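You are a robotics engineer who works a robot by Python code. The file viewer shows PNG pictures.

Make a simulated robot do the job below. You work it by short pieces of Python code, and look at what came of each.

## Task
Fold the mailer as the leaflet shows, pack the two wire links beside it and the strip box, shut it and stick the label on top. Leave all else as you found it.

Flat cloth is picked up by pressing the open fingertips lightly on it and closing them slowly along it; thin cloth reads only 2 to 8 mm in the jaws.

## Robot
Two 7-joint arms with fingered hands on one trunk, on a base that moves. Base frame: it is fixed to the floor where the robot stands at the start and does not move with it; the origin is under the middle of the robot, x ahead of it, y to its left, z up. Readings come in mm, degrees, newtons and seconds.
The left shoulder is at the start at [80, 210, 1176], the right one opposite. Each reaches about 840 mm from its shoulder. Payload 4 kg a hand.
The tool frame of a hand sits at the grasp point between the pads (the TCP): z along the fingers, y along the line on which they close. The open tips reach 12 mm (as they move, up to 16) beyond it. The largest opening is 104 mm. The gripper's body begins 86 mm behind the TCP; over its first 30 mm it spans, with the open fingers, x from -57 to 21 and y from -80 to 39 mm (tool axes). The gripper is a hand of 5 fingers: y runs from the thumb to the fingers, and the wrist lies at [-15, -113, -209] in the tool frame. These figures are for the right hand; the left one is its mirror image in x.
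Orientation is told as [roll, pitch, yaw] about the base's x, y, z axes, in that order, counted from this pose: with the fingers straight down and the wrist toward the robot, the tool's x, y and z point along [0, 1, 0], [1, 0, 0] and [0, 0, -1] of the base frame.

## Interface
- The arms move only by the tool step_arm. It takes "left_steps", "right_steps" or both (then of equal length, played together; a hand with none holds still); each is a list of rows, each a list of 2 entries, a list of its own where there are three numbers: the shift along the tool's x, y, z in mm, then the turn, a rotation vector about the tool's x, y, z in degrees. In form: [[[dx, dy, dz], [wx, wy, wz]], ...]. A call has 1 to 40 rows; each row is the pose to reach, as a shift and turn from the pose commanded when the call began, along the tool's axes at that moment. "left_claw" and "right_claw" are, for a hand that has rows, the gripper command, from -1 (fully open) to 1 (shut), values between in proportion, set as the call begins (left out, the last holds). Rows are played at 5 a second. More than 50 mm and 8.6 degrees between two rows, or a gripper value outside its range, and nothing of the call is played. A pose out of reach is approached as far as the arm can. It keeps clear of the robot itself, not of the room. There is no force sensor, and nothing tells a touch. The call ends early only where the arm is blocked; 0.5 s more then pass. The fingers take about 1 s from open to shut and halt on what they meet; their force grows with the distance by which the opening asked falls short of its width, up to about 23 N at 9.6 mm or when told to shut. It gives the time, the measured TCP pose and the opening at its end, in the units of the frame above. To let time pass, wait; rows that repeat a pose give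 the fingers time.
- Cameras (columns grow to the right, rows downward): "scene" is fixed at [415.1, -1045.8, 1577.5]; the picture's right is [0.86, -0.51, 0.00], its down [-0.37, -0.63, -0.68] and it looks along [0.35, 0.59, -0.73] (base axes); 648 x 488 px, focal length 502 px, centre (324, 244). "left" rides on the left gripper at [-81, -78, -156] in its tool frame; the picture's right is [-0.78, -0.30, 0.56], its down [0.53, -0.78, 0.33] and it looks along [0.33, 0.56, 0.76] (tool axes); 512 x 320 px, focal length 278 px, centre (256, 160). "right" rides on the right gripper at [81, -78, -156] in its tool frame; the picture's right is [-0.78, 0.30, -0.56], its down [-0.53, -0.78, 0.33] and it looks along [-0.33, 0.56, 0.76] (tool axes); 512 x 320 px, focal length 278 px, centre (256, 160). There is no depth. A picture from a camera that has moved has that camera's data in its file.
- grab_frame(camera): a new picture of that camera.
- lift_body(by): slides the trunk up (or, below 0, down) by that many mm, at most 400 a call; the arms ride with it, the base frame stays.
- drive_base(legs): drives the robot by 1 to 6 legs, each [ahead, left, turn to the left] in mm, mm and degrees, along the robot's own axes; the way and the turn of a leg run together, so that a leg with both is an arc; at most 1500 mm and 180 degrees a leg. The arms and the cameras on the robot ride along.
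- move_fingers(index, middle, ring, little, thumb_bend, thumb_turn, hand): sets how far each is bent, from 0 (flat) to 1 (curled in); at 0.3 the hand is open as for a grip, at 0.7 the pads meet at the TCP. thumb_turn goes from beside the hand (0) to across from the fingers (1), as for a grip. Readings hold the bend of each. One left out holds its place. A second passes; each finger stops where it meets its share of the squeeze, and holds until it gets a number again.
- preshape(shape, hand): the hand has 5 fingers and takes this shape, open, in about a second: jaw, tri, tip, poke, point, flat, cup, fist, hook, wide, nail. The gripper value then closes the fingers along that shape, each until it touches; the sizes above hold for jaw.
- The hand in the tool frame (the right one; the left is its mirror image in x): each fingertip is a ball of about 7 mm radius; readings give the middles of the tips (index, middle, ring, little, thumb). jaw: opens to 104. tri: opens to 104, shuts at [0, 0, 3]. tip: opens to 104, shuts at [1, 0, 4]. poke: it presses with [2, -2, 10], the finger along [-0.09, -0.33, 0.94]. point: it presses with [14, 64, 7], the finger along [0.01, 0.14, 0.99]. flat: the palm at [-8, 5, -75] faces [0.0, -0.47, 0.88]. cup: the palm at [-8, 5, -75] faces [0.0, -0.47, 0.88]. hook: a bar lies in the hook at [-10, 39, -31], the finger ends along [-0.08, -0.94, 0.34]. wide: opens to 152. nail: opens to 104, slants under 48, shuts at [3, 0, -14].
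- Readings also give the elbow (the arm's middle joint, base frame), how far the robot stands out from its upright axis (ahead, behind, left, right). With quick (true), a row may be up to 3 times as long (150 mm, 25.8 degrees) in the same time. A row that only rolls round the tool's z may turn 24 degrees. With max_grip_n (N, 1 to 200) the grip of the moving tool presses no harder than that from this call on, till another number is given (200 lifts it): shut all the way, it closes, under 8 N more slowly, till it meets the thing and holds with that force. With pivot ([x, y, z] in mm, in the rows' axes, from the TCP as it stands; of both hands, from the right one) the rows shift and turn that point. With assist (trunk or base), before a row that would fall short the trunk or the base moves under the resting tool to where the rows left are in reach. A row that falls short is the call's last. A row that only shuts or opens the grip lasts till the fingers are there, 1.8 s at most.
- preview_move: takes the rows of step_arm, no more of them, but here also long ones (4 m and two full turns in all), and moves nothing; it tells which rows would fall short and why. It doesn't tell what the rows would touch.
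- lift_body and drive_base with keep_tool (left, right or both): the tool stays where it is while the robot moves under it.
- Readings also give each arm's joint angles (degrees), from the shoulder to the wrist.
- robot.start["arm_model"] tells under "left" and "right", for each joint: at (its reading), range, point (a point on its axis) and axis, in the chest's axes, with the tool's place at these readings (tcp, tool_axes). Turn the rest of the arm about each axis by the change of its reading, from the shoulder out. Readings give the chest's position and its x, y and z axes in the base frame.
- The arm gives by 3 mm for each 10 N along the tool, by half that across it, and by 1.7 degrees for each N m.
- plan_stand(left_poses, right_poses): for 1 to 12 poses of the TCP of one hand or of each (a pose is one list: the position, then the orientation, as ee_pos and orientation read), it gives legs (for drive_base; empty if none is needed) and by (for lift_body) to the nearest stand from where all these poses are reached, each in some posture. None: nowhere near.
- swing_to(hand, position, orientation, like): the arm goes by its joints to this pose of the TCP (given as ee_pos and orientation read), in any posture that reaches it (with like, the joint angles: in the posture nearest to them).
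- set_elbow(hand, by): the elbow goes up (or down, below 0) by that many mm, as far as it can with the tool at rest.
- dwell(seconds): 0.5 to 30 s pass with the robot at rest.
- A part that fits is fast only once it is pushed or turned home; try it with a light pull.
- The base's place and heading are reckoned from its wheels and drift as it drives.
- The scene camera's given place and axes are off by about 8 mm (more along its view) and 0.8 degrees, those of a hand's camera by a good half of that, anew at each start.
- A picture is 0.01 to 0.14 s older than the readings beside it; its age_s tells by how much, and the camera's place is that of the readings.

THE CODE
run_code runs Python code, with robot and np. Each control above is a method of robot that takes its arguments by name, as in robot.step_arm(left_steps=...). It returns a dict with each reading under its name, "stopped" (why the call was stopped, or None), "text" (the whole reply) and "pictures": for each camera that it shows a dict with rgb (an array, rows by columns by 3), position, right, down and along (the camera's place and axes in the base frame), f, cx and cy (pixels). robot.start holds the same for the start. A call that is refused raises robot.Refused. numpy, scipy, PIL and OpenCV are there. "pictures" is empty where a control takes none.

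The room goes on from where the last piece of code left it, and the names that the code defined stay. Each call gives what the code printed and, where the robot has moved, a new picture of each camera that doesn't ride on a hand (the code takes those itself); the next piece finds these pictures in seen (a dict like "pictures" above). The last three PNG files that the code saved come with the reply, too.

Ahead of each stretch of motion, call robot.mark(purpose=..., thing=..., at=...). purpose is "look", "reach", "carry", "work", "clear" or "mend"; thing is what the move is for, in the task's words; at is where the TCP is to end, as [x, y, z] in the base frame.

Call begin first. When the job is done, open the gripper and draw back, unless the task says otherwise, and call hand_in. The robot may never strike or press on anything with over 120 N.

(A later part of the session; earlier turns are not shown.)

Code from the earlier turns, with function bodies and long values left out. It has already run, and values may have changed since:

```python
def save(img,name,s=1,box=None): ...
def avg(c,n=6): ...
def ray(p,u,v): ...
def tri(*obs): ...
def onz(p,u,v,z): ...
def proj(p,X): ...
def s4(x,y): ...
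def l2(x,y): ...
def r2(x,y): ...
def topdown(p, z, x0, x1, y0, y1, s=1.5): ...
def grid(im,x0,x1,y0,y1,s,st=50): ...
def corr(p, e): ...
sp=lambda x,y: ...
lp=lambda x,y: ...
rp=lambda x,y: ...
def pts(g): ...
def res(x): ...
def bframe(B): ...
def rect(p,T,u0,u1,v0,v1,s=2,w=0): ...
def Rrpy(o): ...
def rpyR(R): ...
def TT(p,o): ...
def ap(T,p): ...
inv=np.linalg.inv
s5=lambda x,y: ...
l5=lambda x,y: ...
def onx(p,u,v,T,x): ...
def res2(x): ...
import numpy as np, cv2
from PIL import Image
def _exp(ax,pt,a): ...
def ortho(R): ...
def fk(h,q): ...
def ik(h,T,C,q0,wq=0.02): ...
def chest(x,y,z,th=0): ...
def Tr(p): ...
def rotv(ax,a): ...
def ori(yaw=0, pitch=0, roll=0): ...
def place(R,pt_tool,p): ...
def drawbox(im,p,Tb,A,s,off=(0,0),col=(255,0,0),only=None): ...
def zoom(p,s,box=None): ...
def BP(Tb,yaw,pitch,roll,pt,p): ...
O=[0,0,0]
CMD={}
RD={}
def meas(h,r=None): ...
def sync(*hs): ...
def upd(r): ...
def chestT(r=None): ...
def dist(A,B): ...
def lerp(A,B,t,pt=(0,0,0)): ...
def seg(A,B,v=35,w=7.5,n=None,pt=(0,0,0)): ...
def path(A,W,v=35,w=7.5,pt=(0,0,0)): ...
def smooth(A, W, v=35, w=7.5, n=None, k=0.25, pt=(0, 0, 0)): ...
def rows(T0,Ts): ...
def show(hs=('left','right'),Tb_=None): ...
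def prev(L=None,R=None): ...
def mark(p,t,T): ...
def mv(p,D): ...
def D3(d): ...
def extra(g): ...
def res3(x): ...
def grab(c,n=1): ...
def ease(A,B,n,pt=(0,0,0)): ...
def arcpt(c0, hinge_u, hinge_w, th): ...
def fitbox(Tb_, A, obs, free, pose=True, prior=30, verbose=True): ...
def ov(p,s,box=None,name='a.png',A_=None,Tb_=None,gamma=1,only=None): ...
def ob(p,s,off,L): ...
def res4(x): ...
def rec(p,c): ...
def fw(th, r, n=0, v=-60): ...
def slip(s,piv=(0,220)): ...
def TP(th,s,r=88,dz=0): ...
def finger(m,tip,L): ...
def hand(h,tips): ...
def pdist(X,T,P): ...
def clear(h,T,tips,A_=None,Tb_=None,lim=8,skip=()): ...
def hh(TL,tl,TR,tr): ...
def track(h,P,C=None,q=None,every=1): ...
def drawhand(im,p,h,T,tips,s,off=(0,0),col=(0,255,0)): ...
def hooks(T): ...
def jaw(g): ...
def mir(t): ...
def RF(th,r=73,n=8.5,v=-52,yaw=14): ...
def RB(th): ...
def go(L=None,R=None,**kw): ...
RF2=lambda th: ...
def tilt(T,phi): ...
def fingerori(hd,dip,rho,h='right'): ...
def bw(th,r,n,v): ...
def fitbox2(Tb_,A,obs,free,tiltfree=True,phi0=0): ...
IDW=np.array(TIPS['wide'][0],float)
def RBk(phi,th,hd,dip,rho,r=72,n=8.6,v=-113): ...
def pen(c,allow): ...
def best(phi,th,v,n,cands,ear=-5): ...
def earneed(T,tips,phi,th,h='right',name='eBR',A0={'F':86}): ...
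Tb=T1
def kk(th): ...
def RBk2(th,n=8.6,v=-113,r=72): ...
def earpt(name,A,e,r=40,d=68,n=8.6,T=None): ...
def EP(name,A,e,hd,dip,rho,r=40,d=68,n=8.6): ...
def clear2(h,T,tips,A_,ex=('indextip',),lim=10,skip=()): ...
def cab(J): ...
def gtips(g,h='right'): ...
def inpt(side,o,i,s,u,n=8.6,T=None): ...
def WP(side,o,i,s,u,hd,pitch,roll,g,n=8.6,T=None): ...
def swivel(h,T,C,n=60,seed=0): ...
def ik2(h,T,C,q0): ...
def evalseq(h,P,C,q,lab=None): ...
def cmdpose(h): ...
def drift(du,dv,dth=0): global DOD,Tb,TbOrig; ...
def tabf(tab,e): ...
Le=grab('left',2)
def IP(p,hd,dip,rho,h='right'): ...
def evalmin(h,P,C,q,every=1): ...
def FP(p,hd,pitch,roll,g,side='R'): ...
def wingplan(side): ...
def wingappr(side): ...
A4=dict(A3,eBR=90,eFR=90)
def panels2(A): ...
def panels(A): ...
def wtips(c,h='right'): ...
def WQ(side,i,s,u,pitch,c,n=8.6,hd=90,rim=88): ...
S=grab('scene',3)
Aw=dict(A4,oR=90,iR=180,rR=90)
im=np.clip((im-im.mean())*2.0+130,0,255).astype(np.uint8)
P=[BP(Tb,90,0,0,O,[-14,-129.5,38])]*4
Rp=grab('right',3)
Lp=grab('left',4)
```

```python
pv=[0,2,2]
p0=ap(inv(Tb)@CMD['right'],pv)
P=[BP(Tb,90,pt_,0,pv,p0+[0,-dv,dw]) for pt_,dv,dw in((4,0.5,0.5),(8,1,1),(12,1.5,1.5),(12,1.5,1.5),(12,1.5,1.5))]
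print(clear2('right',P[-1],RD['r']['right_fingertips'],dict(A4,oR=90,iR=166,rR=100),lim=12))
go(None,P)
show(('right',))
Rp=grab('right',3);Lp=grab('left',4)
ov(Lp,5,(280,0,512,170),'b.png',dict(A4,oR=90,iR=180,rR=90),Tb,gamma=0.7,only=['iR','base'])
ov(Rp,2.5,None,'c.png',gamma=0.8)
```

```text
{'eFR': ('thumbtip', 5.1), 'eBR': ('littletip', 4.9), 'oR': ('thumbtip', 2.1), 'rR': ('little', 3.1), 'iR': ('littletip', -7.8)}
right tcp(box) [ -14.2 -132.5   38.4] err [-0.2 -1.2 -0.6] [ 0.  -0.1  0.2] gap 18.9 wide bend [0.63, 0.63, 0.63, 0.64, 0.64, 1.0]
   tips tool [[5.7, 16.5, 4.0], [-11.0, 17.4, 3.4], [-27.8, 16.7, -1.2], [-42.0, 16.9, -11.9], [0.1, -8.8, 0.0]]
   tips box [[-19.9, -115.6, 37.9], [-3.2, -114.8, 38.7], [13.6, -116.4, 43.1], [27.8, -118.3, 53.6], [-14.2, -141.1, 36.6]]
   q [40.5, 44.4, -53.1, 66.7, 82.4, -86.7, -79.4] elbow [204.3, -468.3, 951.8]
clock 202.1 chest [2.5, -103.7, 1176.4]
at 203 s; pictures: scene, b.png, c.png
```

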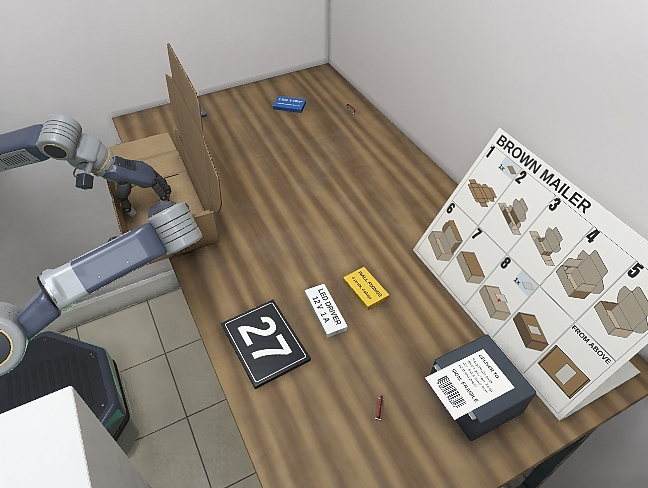

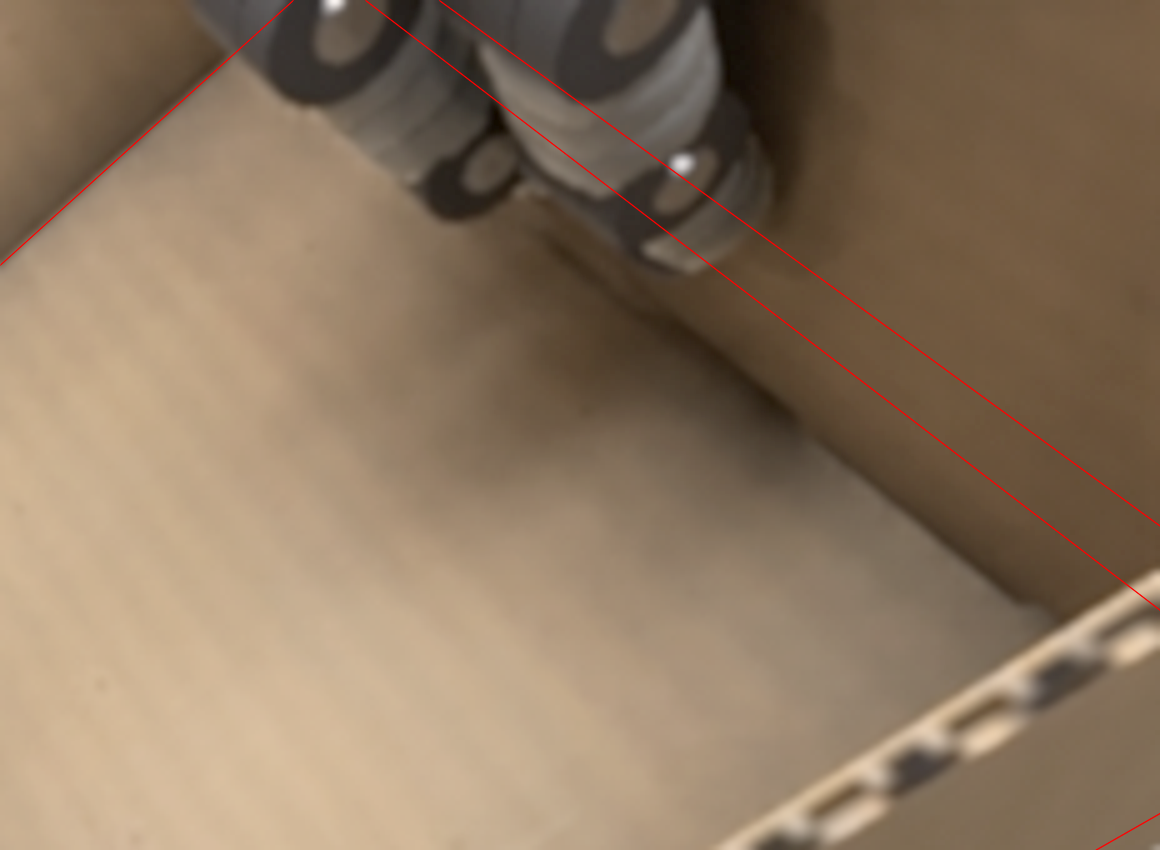

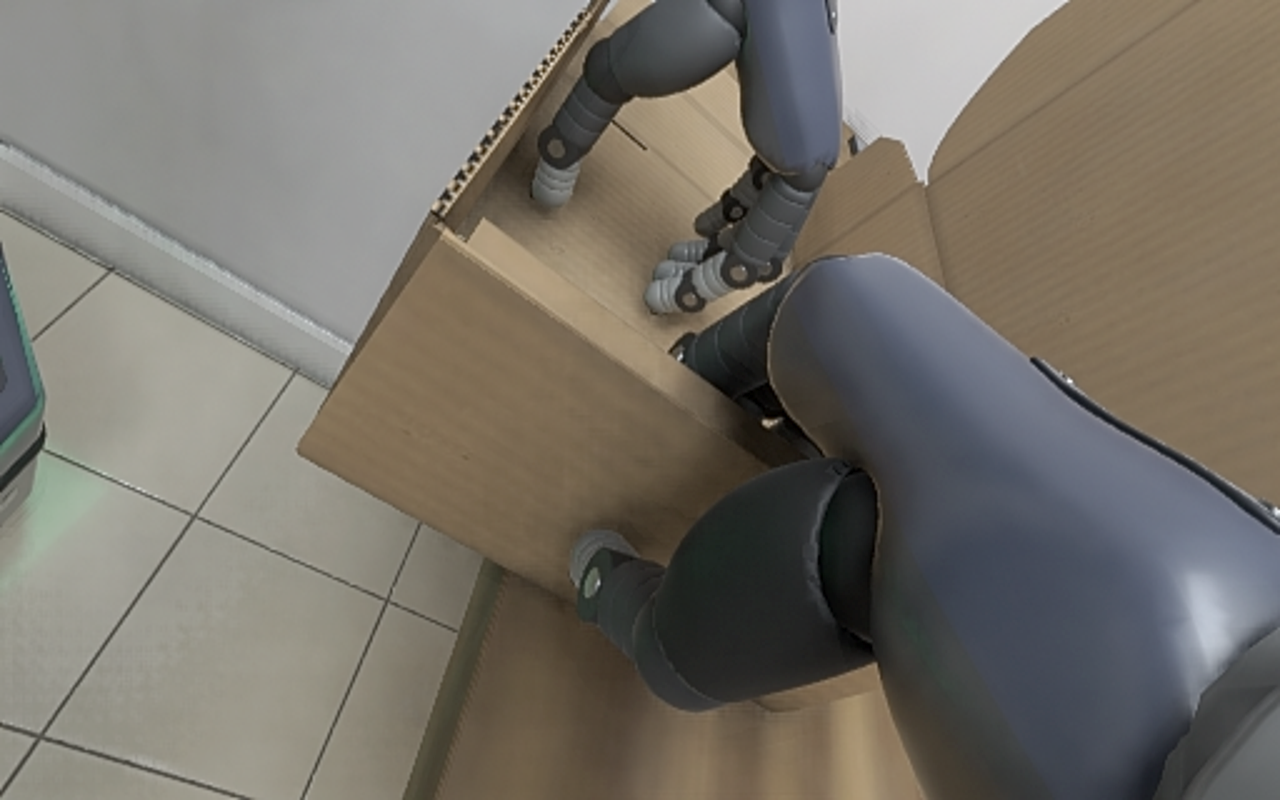

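```python
def onw(p,x,y,w,s=1,off=(0,0)): return ap(inv(Tb),onz(p,off[0]+x/s,off[1]+y/s,780+w)).round(1)
print([onw(Lp,x,y,2.8,5,(280,0)) for x,y in((812,437),(1018,600),(680,320),(1060,622))])
print('slot (earlier picture)',[onw(Le,x,y,2.8,2.5) for x,y in((1130,186),(1145,174),(905,12),(975,68),(987,58))])
Aw=dict(A4,oR=90,iR=176,rR=90,B=89)
ov(Rp,4,(100,50,400,300),'a.png',Aw,Tb,gamma=0.8)
S=grab('scene',4);ov(S,8,(110,180,240,280),'c.png',Aw,Tb,gamma=0.8)
im=zoom(Lp,7,(350,20,512,150)).astype(float);im=np.clip((im-im.mean())*2.0+130,0,255).astype(np.uint8)
Image.fromarray(im).save('b.png')
```

```text
[array([ -32.6, -118.5,    2.8]), array([ -61.7, -118.9,    2.8]), array([  -8.8, -119.3,    2.8]), array([ -66. , -119.8,    2.8])]
slot (earlier picture) [array([ -28.9, -126.2,    2.8]), array([ -28.6, -130.1,    2.8]), array([  63.4, -126.7,    2.8]), array([  28.5, -126.1,    2.8]), array([  28.6, -129.9,    2.8])]
at 203 s; pictures: a.png, c.png, b.png
```

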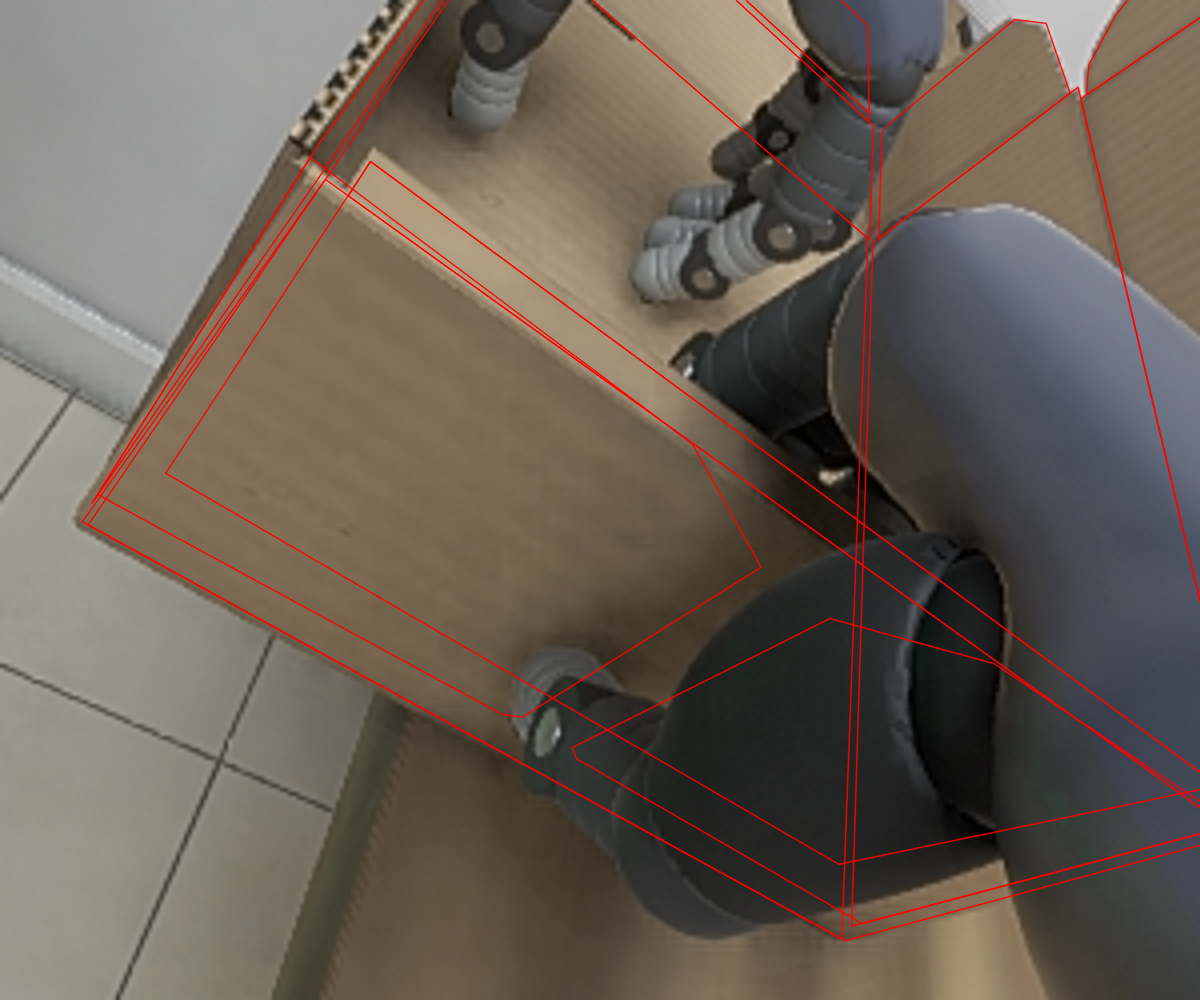

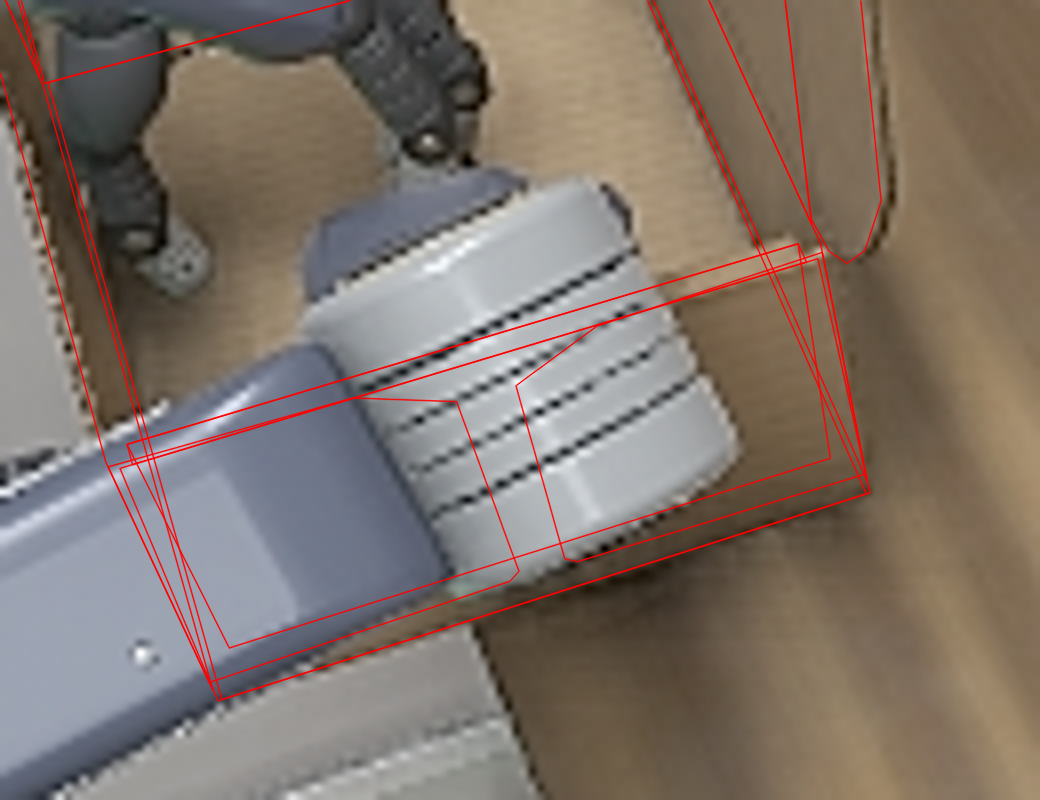

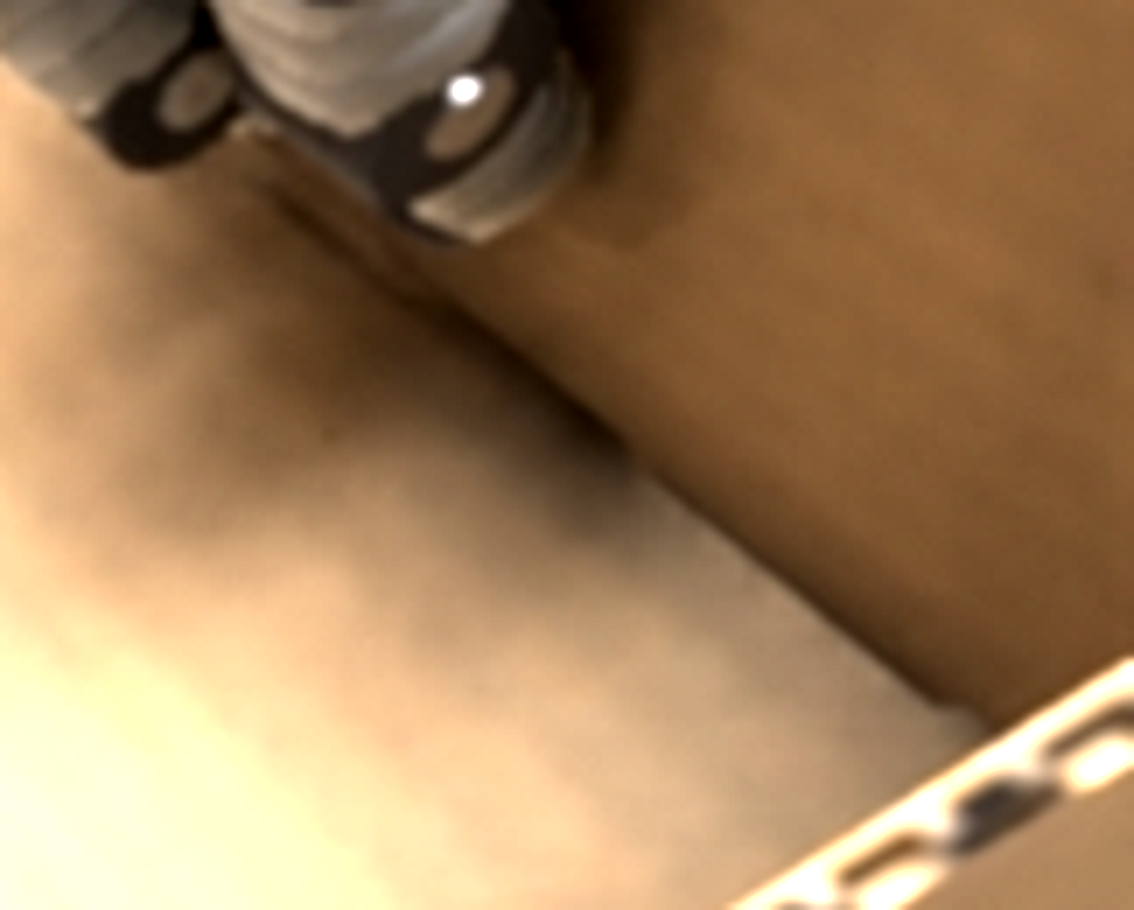

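```python
P=[BP(Tb,90,pt_,0,pv,p0+[0,-dv,dw]) for pt_,dv,dw in((14,2,3),(16,2.5,5),(16,2.5,5.5),(16,2.5,5.5))]
go(None,P)
show()
Rp=grab('right',3);Lp=grab('left',4)
ov(Lp,5,(280,0,512,170),'b.png',dict(A4,oR=90,iR=180,rR=90),Tb,gamma=0.7,only=['iR','base'])
ov(Rp,4,(100,50,400,300),'a.png',Aw,Tb,gamma=0.8)
```

```text
left tcp(box) [-34.1  16.9  16.7] err [ 3.4 -1.1  8.2] [-0.3 -1.6 -0.2] gap 47.3 jaw bend [0.52, 0.52, 0.51, 0.52, 0.52, 1.0]
   tips tool [[-6.1, 31.2, 4.0], [11.6, 31.4, 4.0], [26.9, 31.9, 0.0], [42.3, 32.6, -11.9], [0.5, -32.6, 2.9]]
   tips box [[-3.5, 8.5, 12.1], [-2.1, 26.2, 12.0], [-0.4, 41.4, 15.9], [1.7, 56.7, 27.8], [-66.7, 19.8, 14.5]]
   q [-16.8, 20.4, -17.6, 90.4, -10.2, -77.9, 27.7] elbow [174.5, 78.3, 884.8]
right tcp(box) [ -14.7 -134.    41. ] err [-0.7 -1.5 -1.9] [-0.2  0.1  0.3] gap 11.9 wide bend [0.67, 0.67, 0.65, 0.65, 0.67, 1.0]
   tips tool [[5.0, 11.7, 3.9], [-11.8, 13.7, 3.1], [-27.2, 15.5, -0.9], [-43.4, 15.9, -12.1], [1.1, -7.3, 0.1]]
   tips box [[-19.8, -121.7, 40.4], [-3.0, -119.9, 41.7], [12.4, -119.2, 46.0], [28.6, -121.7, 56.9], [-15.8, -141.0, 38.9]]
   q [40.9, 43.8, -51.5, 64.9, 85.2, -87.6, -82.1] elbow [205.2, -463.1, 953.0]
clock 203.8 chest [2.8, -103.6, 1176.4]
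at 204 s; pictures: scene, b.png, a.png
```

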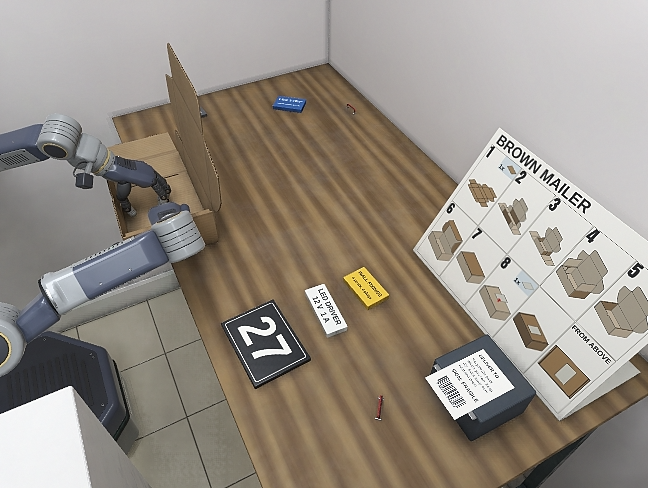

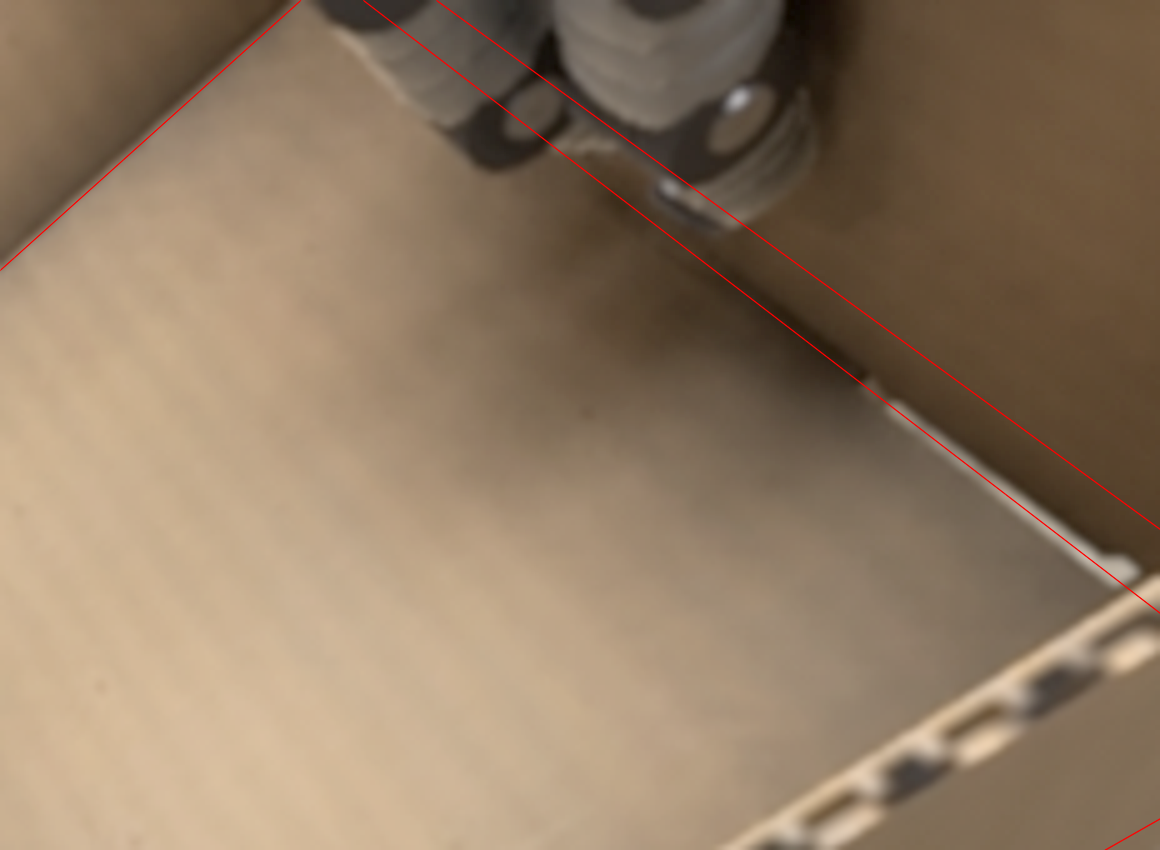

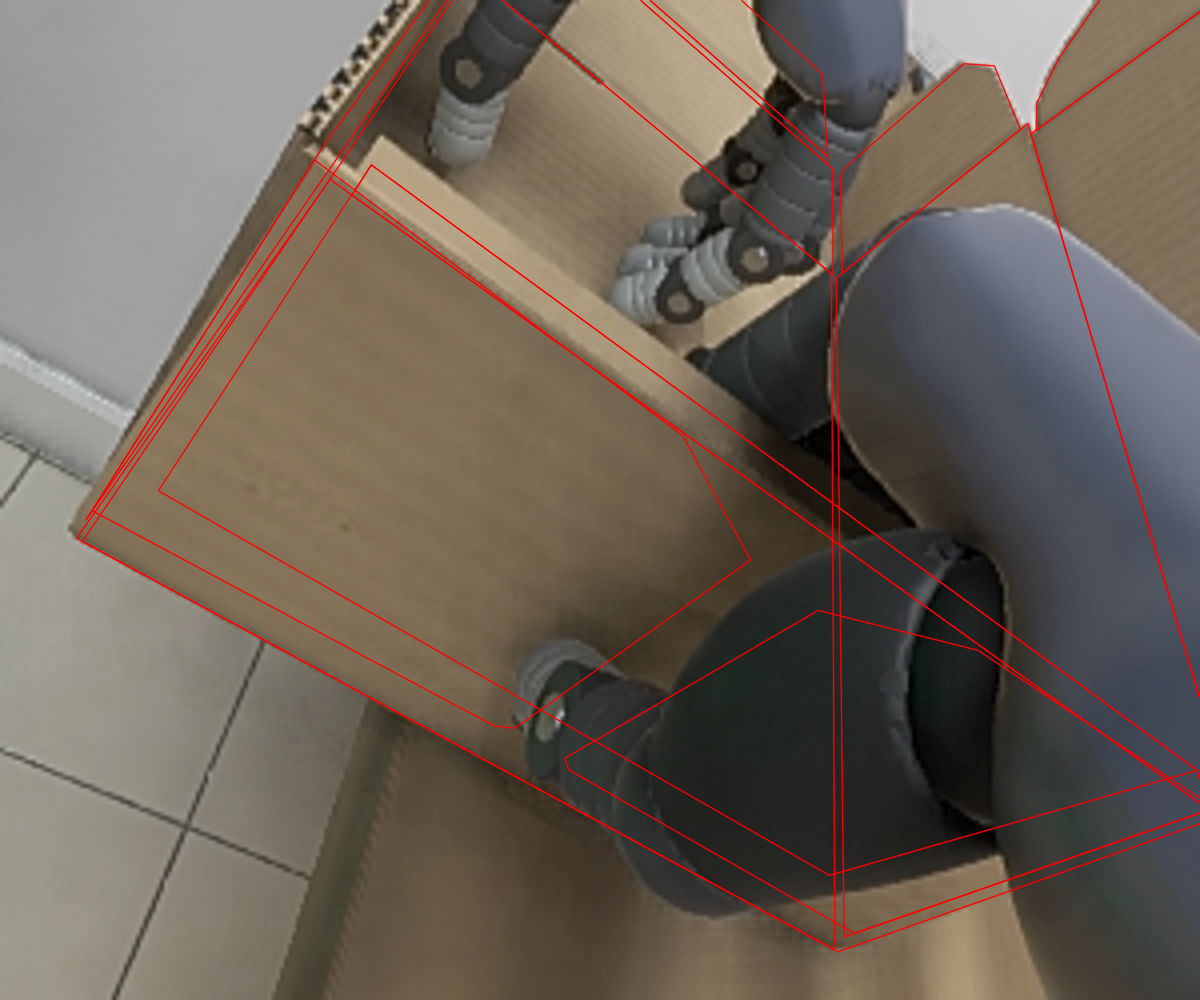

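```python
P=[BP(Tb,90,pt_,0,pv,p0+[0,-dv,dw]) for pt_,dv,dw in((11,2.5,3),(6,2.5,0),(2,2.5,-2),(2,2.5,-2))]
go(None,P)
show(('right',))
Rp=grab('right',3);Lp=grab('left',4)
ov(Lp,5,(280,0,512,170),'b.png',gamma=0.7)
ov(Rp,4,(100,50,400,300),'a.png',Aw,Tb,gamma=0.8)
```

```text
right tcp(box) [ -14.  -132.8   41. ] err [-0.  -0.8  5.1] [ 0.3 -0.1  0.3] gap 9.2 wide bend [0.67, 0.67, 0.66, 0.68, 0.68, 1.0]
   tips tool [[6.9, 10.8, 4.7], [-10.0, 11.8, 2.9], [-26.9, 13.6, 0.0], [-42.1, 13.4, -12.6], [1.1, -6.6, 1.9]]
   tips box [[-21.0, -121.9, 36.7], [-4.1, -120.9, 38.6], [12.8, -119.1, 41.6], [28.0, -119.7, 54.2], [-15.1, -139.3, 38.8]]
   q [38.5, 46.9, -56.0, 70.2, 75.4, -86.8, -72.2] elbow [217.1, -468.5, 964.9]
clock 204.7 chest [2.0, -102.2, 1177.1]
at 205 s; pictures: scene, b.png, a.png
```

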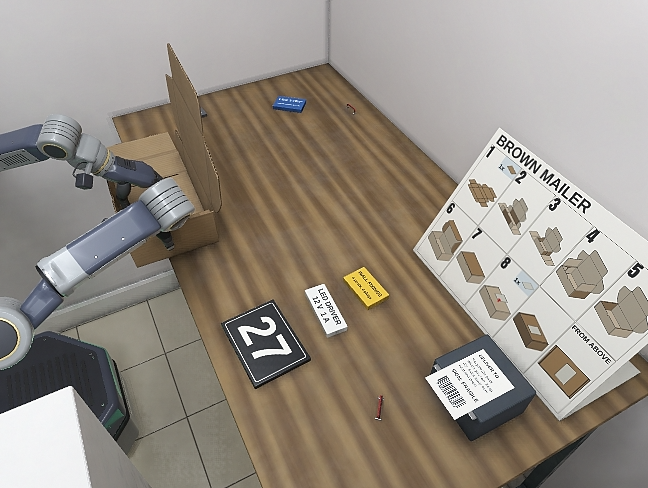

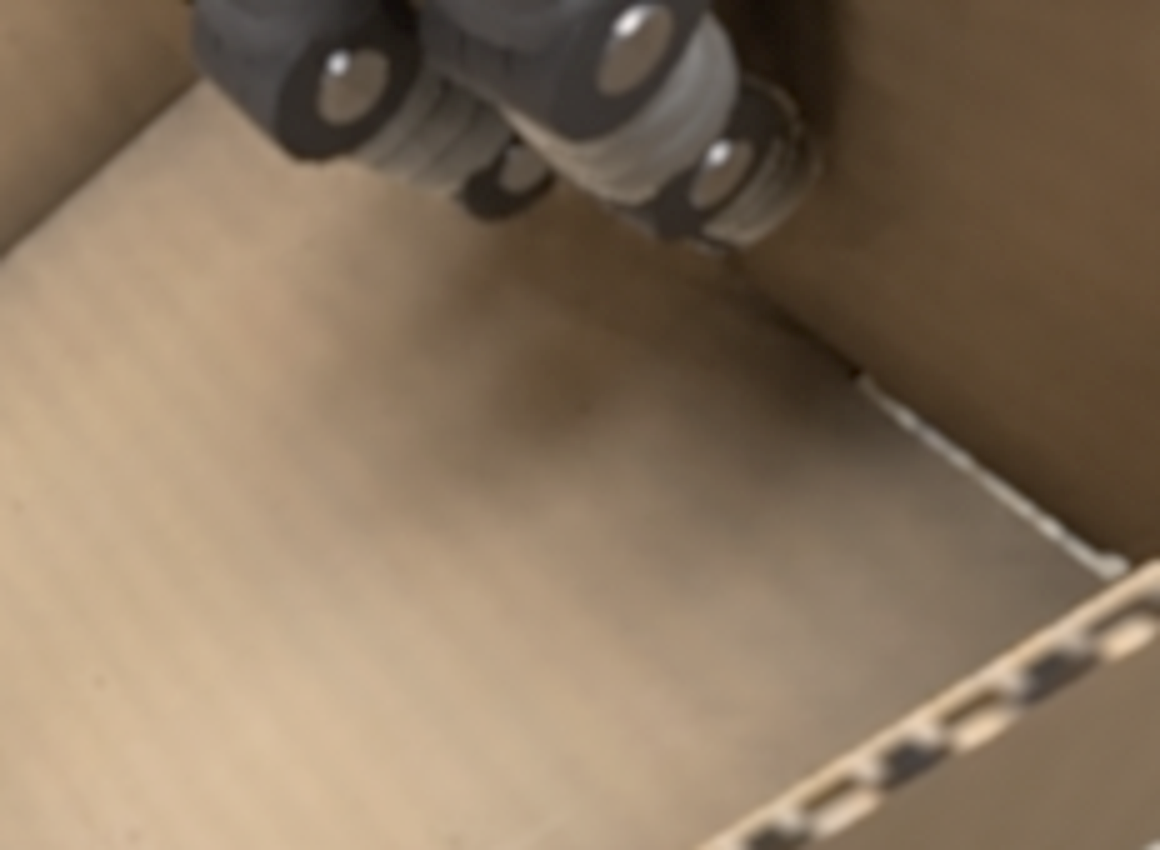

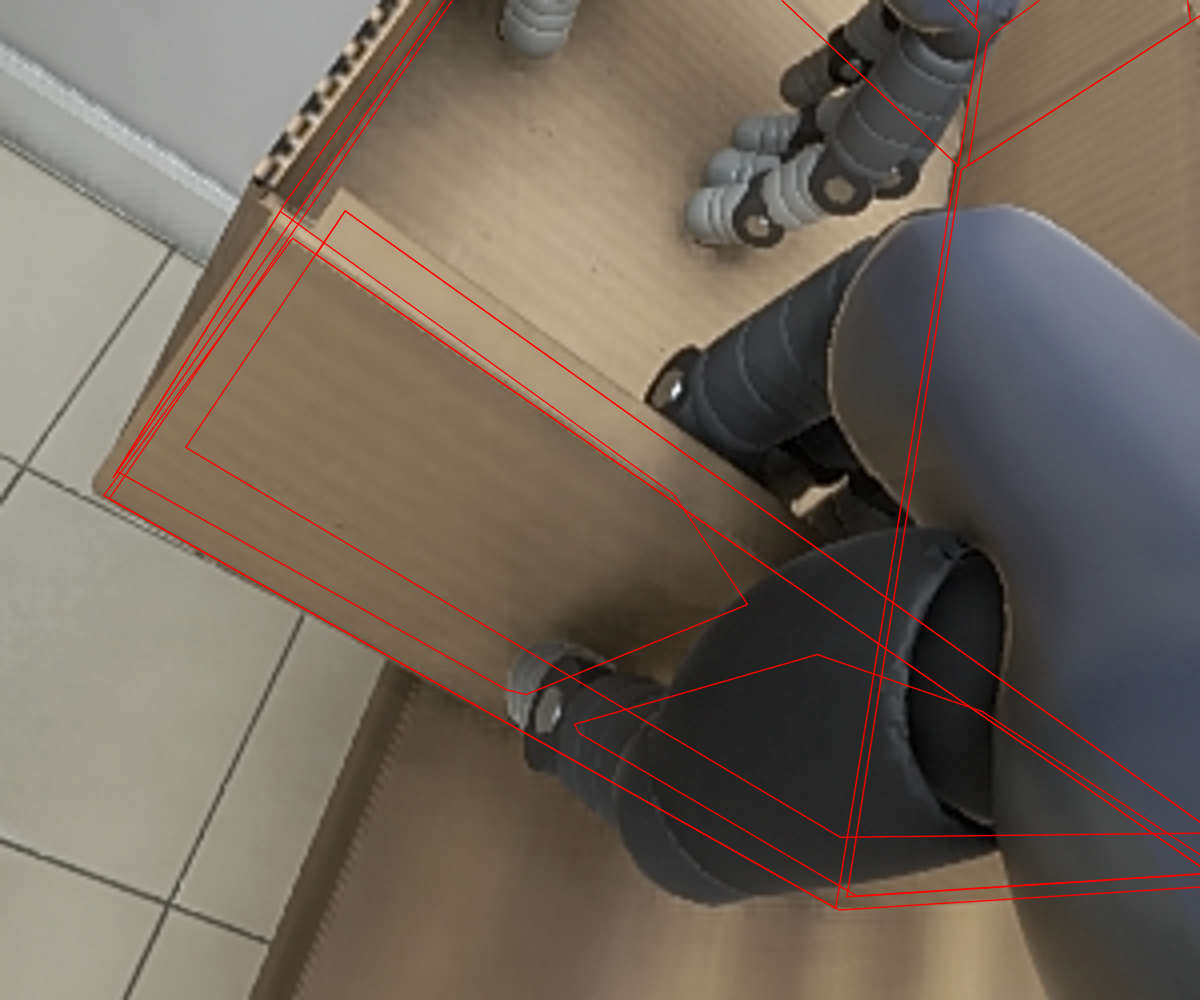

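```python
T=BP(Tb,90,2,0,O,[-14,-130,42])
mark('clear','right side wall',T)
go(None,[lerp(CMD['right'],T,0.5),T,T],rc=0.5)
show(('right',))
Rp=grab('right',3);Lp=grab('left',4);S=grab('scene',4)
ov(Lp,5,(280,0,512,170),'b.png',gamma=0.7)
ov(Rp,4,(100,50,400,300),'a.png',Aw,Tb,gamma=0.8)
ov(S,5,(60,120,280,350),'c.png',Aw,Tb)
```

```text
right tcp(box) [ -12.8 -129.5   41.4] err [ 1.2  0.5 -0.6] [ 0.3 -0.1  0.3] gap 34.3 wide bend [0.56, 0.56, 0.55, 0.57, 0.55, 1.0]
   tips tool [[7.4, 24.7, 4.2], [-10.6, 25.6, 4.8], [-26.8, 26.9, -0.3], [-42.0, 28.6, -12.3], [1.3, -27.0, 1.6]]
   tips box [[-20.3, -104.7, 38.2], [-2.3, -103.7, 37.6], [13.9, -102.5, 42.8], [29.1, -101.2, 54.9], [-13.9, -156.4, 38.7]]
   q [38.3, 47.0, -56.0, 70.9, 75.2, -87.0, -71.3] elbow [217.6, -470.3, 962.1]
clock 205.8 chest [2.5, -102.2, 1176.9]
at 206 s; pictures: scene, b.png, a.png, c.png
```

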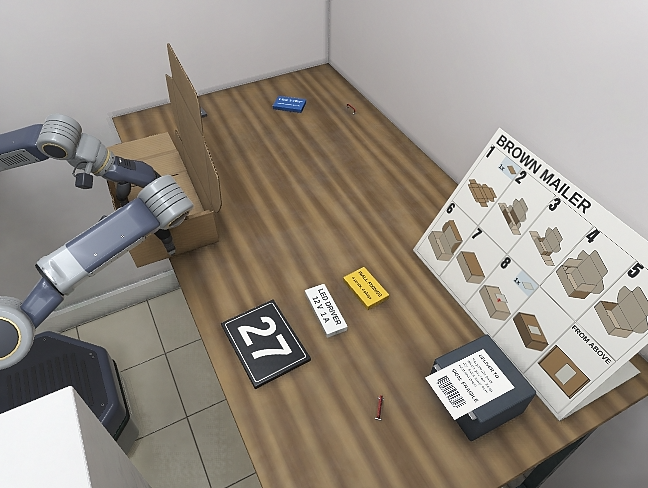

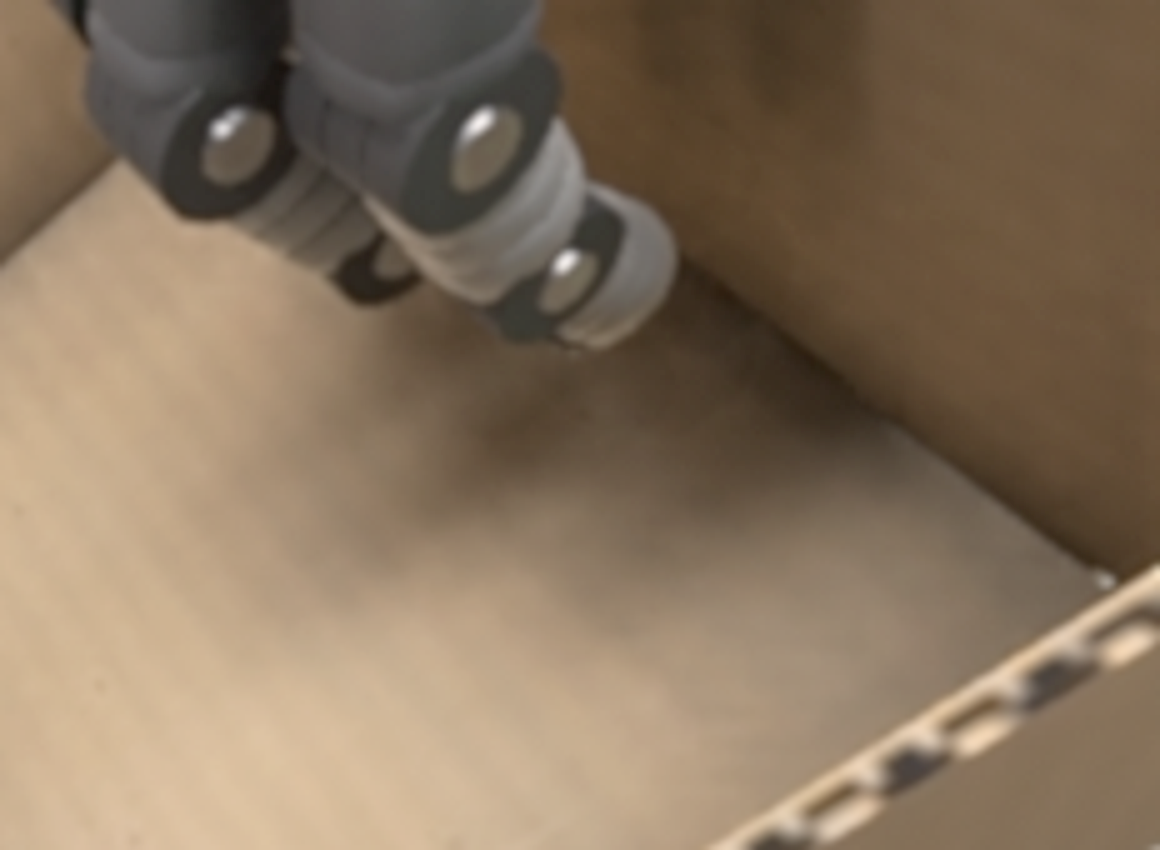

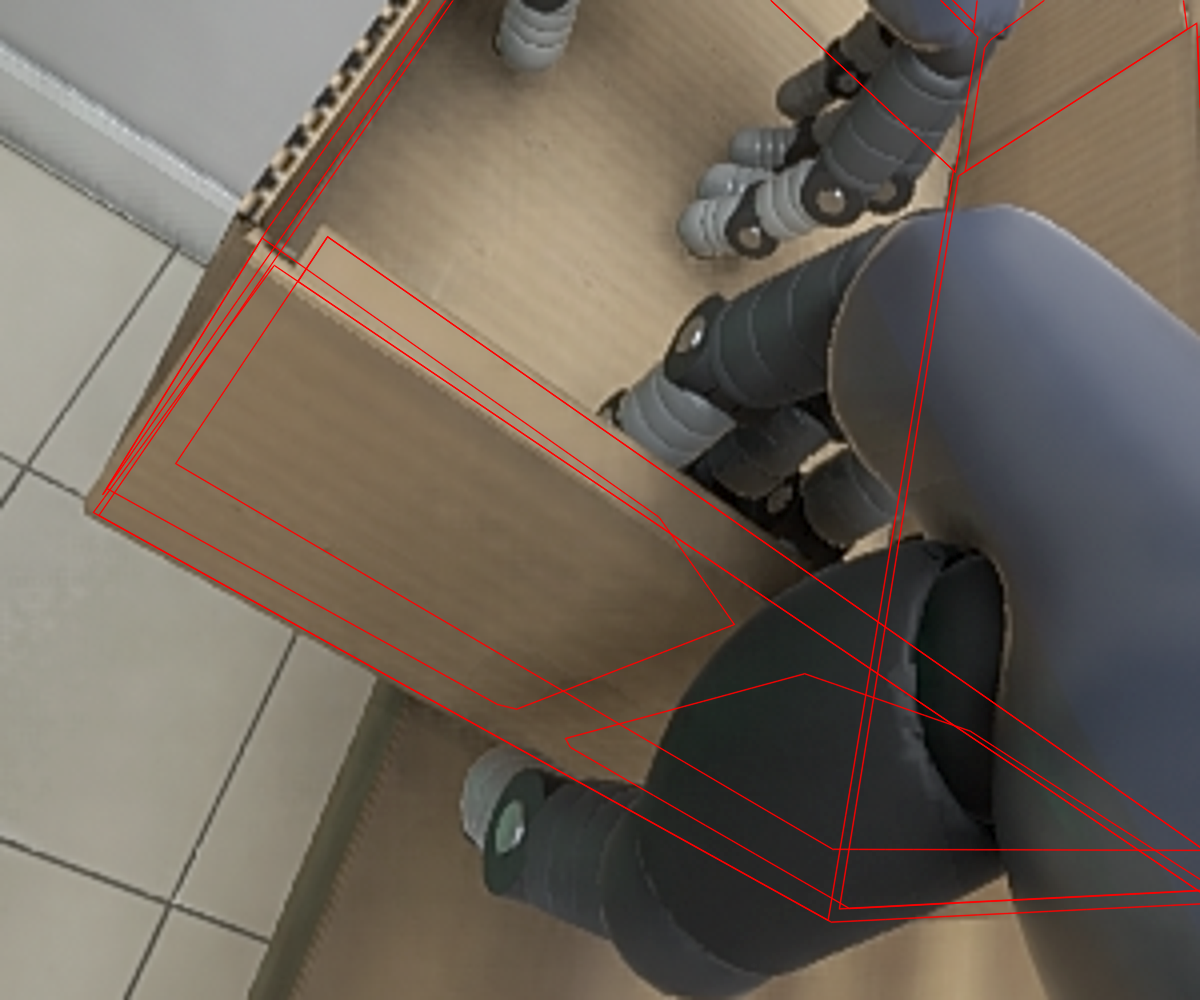

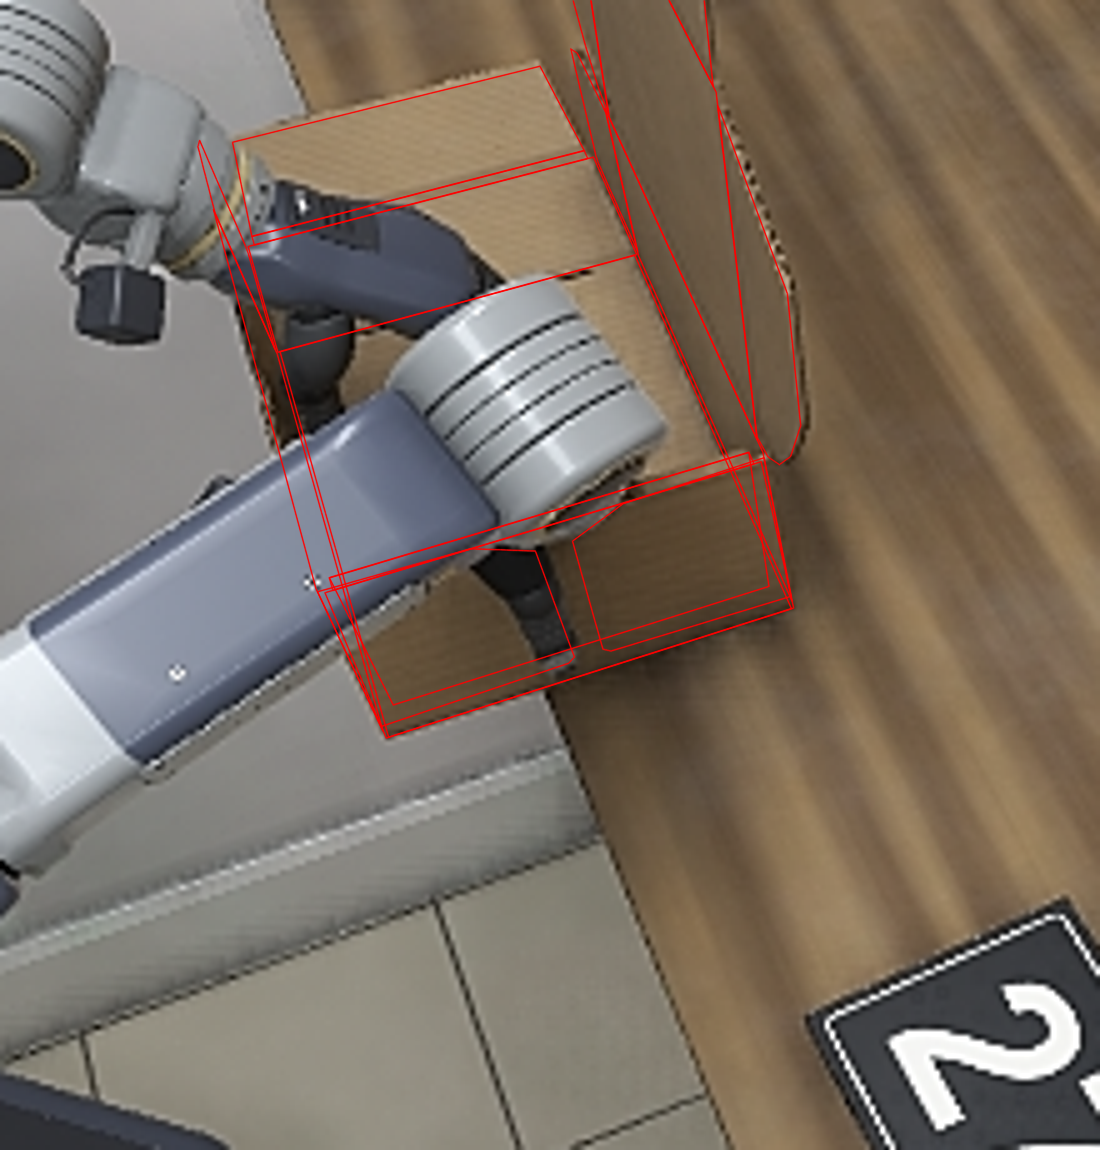

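```python
A5=dict(A4,F=87.5,B=88.3,oR=90,iR=182,rR=92)
IDL=np.array(IDW)*[-1,1,1]
RH=BP(Tb,6,-2.8,0,O,[-18,-42,7.5])
cH=0.33;tR=wtips(cH)
print(tR,ap(inv(Tb)@RH,tR).round(0).tolist())
PR=smooth(CMD['right'],[BP(Tb,88,2,0,O,[-14,-129,118]),BP(Tb,50,0,0,O,[-14,-95,132]),BP(Tb,14,-2,0,O,[-16,-48,112]),BP(Tb,6,-2.8,0,O,[-18,-42,30])],v=36,w=8)
PR+=[Tr([0,0,11])@RH,Tr([0,0,3])@RH,RH]
Lw=IP([45,-208,135],48,56,-30,'left')
PL=smooth(CMD['left'],[BP(Tb,-4,-2.8,0,O,[-26,26,75]),BP(Tb,-6,3,-8,O,[-30,90,135]),Lw],v=34,w=7)
print(len(PL),len(PR))
tL=RD['r']['left_fingertips']
for i in range(max(len(PL),len(PR))):
    a=PL[min(i,len(PL)-1)];b=PR[min(i,len(PR)-1)]
    print(i,ap(inv(Tb),a[:3,3]).round(0),clear2('left',a,tL,A5,ex=(),lim=10),'|',ap(inv(Tb),b[:3,3]).round(0),clear2('right',b,tR,A5,ex=(),lim=10),hh(a,tL,b,tR))
print(clear2('left',Lw,mir(gtips(152)),A5,ex=(),lim=25))
WL=[IP([78,-222,100],48,56,-30,'left'),IP([116,-220,66],52,56,-28,'left'),EP('eBL',A5,0,58,54,-25,40,68,28)]
PL2=smooth(Lw,WL,v=30,w=7,pt=IDL)
for T in PL2: print(ap(inv(Tb)@T,IDL).round(0),clear2('left',T,'wide',A5,ex=(),lim=25))
EBL=[(0,58,54,-25,40,68,18),(25,60,53,-25,40,68,10),(45,62,51,-25,40,68,8.6),(90,62,48,-25,40,68,8.6),(135,58,46,-25,40,68,8.6)]
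PL3=[EP('eBL',A5,*tabf(EBL,e)) for e in (0,10,24,40,56,72,88,103,116,124,127)]
qL=evalmin('left',PL+PL2+PL3,chestT(),np.array(RD['r']['left_joint angles']),2)
evalmin('right',PR,chestT(),np.array(RD['r']['right_joint angles']),4)
prev(PL+PL2+PL3,PR)
```

```text
[[5.6, 31.3, 4.2], [-10.8, 31.3, 4.0], [-27.0, 32.3, 0.0], [-42.3, 33.3, -12.0], [0.0, -38.7, 3.2]] [[12.0, -33.0, 2.0], [14.0, -49.0, 2.0], [17.0, -65.0, 6.0], [20.0, -81.0, 18.0], [-57.0, -46.0, 6.0]]
10 16
0 [-32.  22.  40.] {'F': ('thumb', 2.3)} | [ -14. -130.   77.] {} (79, 'cam', 'knuckle')
1 [-28.  30.  70.] {'F': ('thumb', 9.7)} | [ -14. -126.  108.] {} (81, 'cam', 'knuckle')
2 [-27.  49.  96.] {} | [ -14. -119.  120.] {} (102, 'cam', 'knuckle')
3 [-29.  72. 117.] {} | [ -14. -112.  125.] {} (123, 'index', 'index')
4 [-30. 100. 131.] {} | [ -14. -105.  127.] {} (145, 'indextip', 'index')
5 [-31. 127. 140.] {} | [-14. -97. 128.] {} (165, 'indextip', 'index')
6 [-32. 151. 146.] {} | [-14. -89. 127.] {} (183, 'indextip', 'index')
7 [-33. 173. 150.] {} | [-15. -79. 125.] {} (199, 'indextip', 'index')
8 [-34. 196. 154.] {} | [-15. -69. 121.] {} (215, 'indextip', 'index')
9 [-34. 218. 158.] {} | [-16. -60. 114.] {} (230, 'indextip', 'index')
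10 [-34. 218. 158.] {} | [-16. -50.  98.] {} (205, 'thumb', 'cam')
11 [-34. 218. 158.] {} | [-17. -45.  65.] {} (178, 'thumbtip', 'cam')
12 [-34. 218. 158.] {} | [-18. -42.  30.] {} (162, 'thumbtip', 'cam')
13 [-34. 218. 158.] {} | [-18. -42.  18.] {'base': ('indextip', 2.8), 'table': ('indextip', 5.6)} (161, 'thumbtip', 'cam')
14 [-34. 218. 158.] {} | [-18. -42.  10.] {'base': ('indextip', -5.2), 'table': ('indextip', -2.4)} (160, 'thumbtip', 'cam')
15 [-34. 218. 158.] {} | [-18. -42.   8.] {'base': ('indextip', -8.2), 'table': ('indextip', -5.4)} (160, 'thumbtip', 'cam')
{}
[ 62. 215. 117.] {}
[ 79. 220.  99.] {'eBL': ('indextip', 20.5)}
[ 98. 221.  82.] {'eBL': ('indextip', 6.3)}
[114. 216.  63.] {'eBL': ('index', 13.7)}
[117. 198.  42.] {'eBL': ('index', 9.2), 'table': ('ringtip', 18.5)}
   0 e 0 [-17.  24. -17.  91.  -8. -83.  26.] elb [192.  75. 895.] wr [ 399.  -93. 1034.] room 177
   2 e 0 [-13.  26. -14.  99.  -3. -90.  20.] elb [204.  77. 900.] wr [ 401.  -53. 1085.] room 173
   4 e 0 [ -5.  28.  -7. 104.   9. -96.  12.] elb [213.  90. 903.] wr [ 413.   25. 1118.] room 161
   6 e 0 [   5.   35.   -3.   98.   22. -106.    9.] elb [246. 110. 920.] wr [ 454.  100. 1137.] room 138
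   8 e 0 [  21.   43.  -14.   86.   40. -111.   14.] elb [270. 168. 944.] wr [ 498.  166. 1141.] room 79
   10 e 0 [  33.   50.  -29.   73.   54. -105.   16.] elb [277. 221. 971.] wr [ 536.  204. 1121.] room 26
   12 e 0 [ 30.  54. -31.  58.  55. -97.   8.] elb [294. 217. 986.] wr [ 578.  210. 1086.] room 28
   14 e 0 [ 24.  57. -30.  42.  57. -91.  -2.] elb [313. 201. 998.] wr [ 611.  201. 1039.] room 42
   16 e 0 [ 28.  52. -30.  50.  57. -94.  -1.] elb [293. 208. 979.] wr [ 588.  207. 1038.] room 37
   18 e 0 [ 32.  45. -31.  62.  57. -98.  -1.] elb [262. 210. 953.] wr [ 552.  209. 1033.] room 38
   20 e 0 [ 33.  39. -31.  71.  57. -99.   2.] elb [237. 200. 932.] wr [ 523.  191. 1026.] room 49
   22 e 0 [ 31.  35. -32.  76.  56. -96.   6.] elb [225. 187. 920.] wr [ 507.  160. 1021.] room 63
   24 e 0 [ 28.  33. -32.  77.  56. -92.  10.] elb [223. 178. 917.] wr [ 504.  137. 1017.] room 71
   25 e 0 [ 28.  33. -32.  77.  56. -92.  10.] elb [224. 177. 917.] wr [ 504.  133. 1017.] room 72
   0 e 0 [ 38.  50. -55.  74.  76. -89. -66.] elb [ 224. -473.  974.] wr [ 502. -399. 1062.] room 78
   4 e 0 [ 39.  47. -54.  92.  61. -85. -29.] elb [ 216. -470.  966.] wr [ 451. -357. 1115.] room 80
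   8 e 0 [ 31.  42. -57. 101.  34. -85.  11.] elb [ 220. -439.  949.] wr [ 413. -277. 1112.] room 110
   12 e 0 [ 23.  32. -62.  93.   8. -81.  39.] elb [ 198. -398.  919.] wr [ 403. -205. 1025.] room 151
   15 e 0 [ 24.  30. -63.  91.   6. -77.  39.] elb [ 188. -396.  913.] wr [ 403. -205. 1002.] room 153
left every row is in reach
left fingertips at the last pose, as now bent (base frame): [[515.0, -45.0, 831.0], [517.0, -32.0, 820.0], [521.0, -18.0, 812.0], [530.0, -1.0, 811.0], [462.0, -16.0, 850.0]]
right every row is in reach
right fingertips at the last pose, as now bent (base frame): [[530.0, -182.0, 783.0], [531.0, -200.0, 783.0], [533.0, -216.0, 787.0], [534.0, -231.0, 799.0], [480.0, -189.0, 787.0]]
at 206 s; pictures: scene
```

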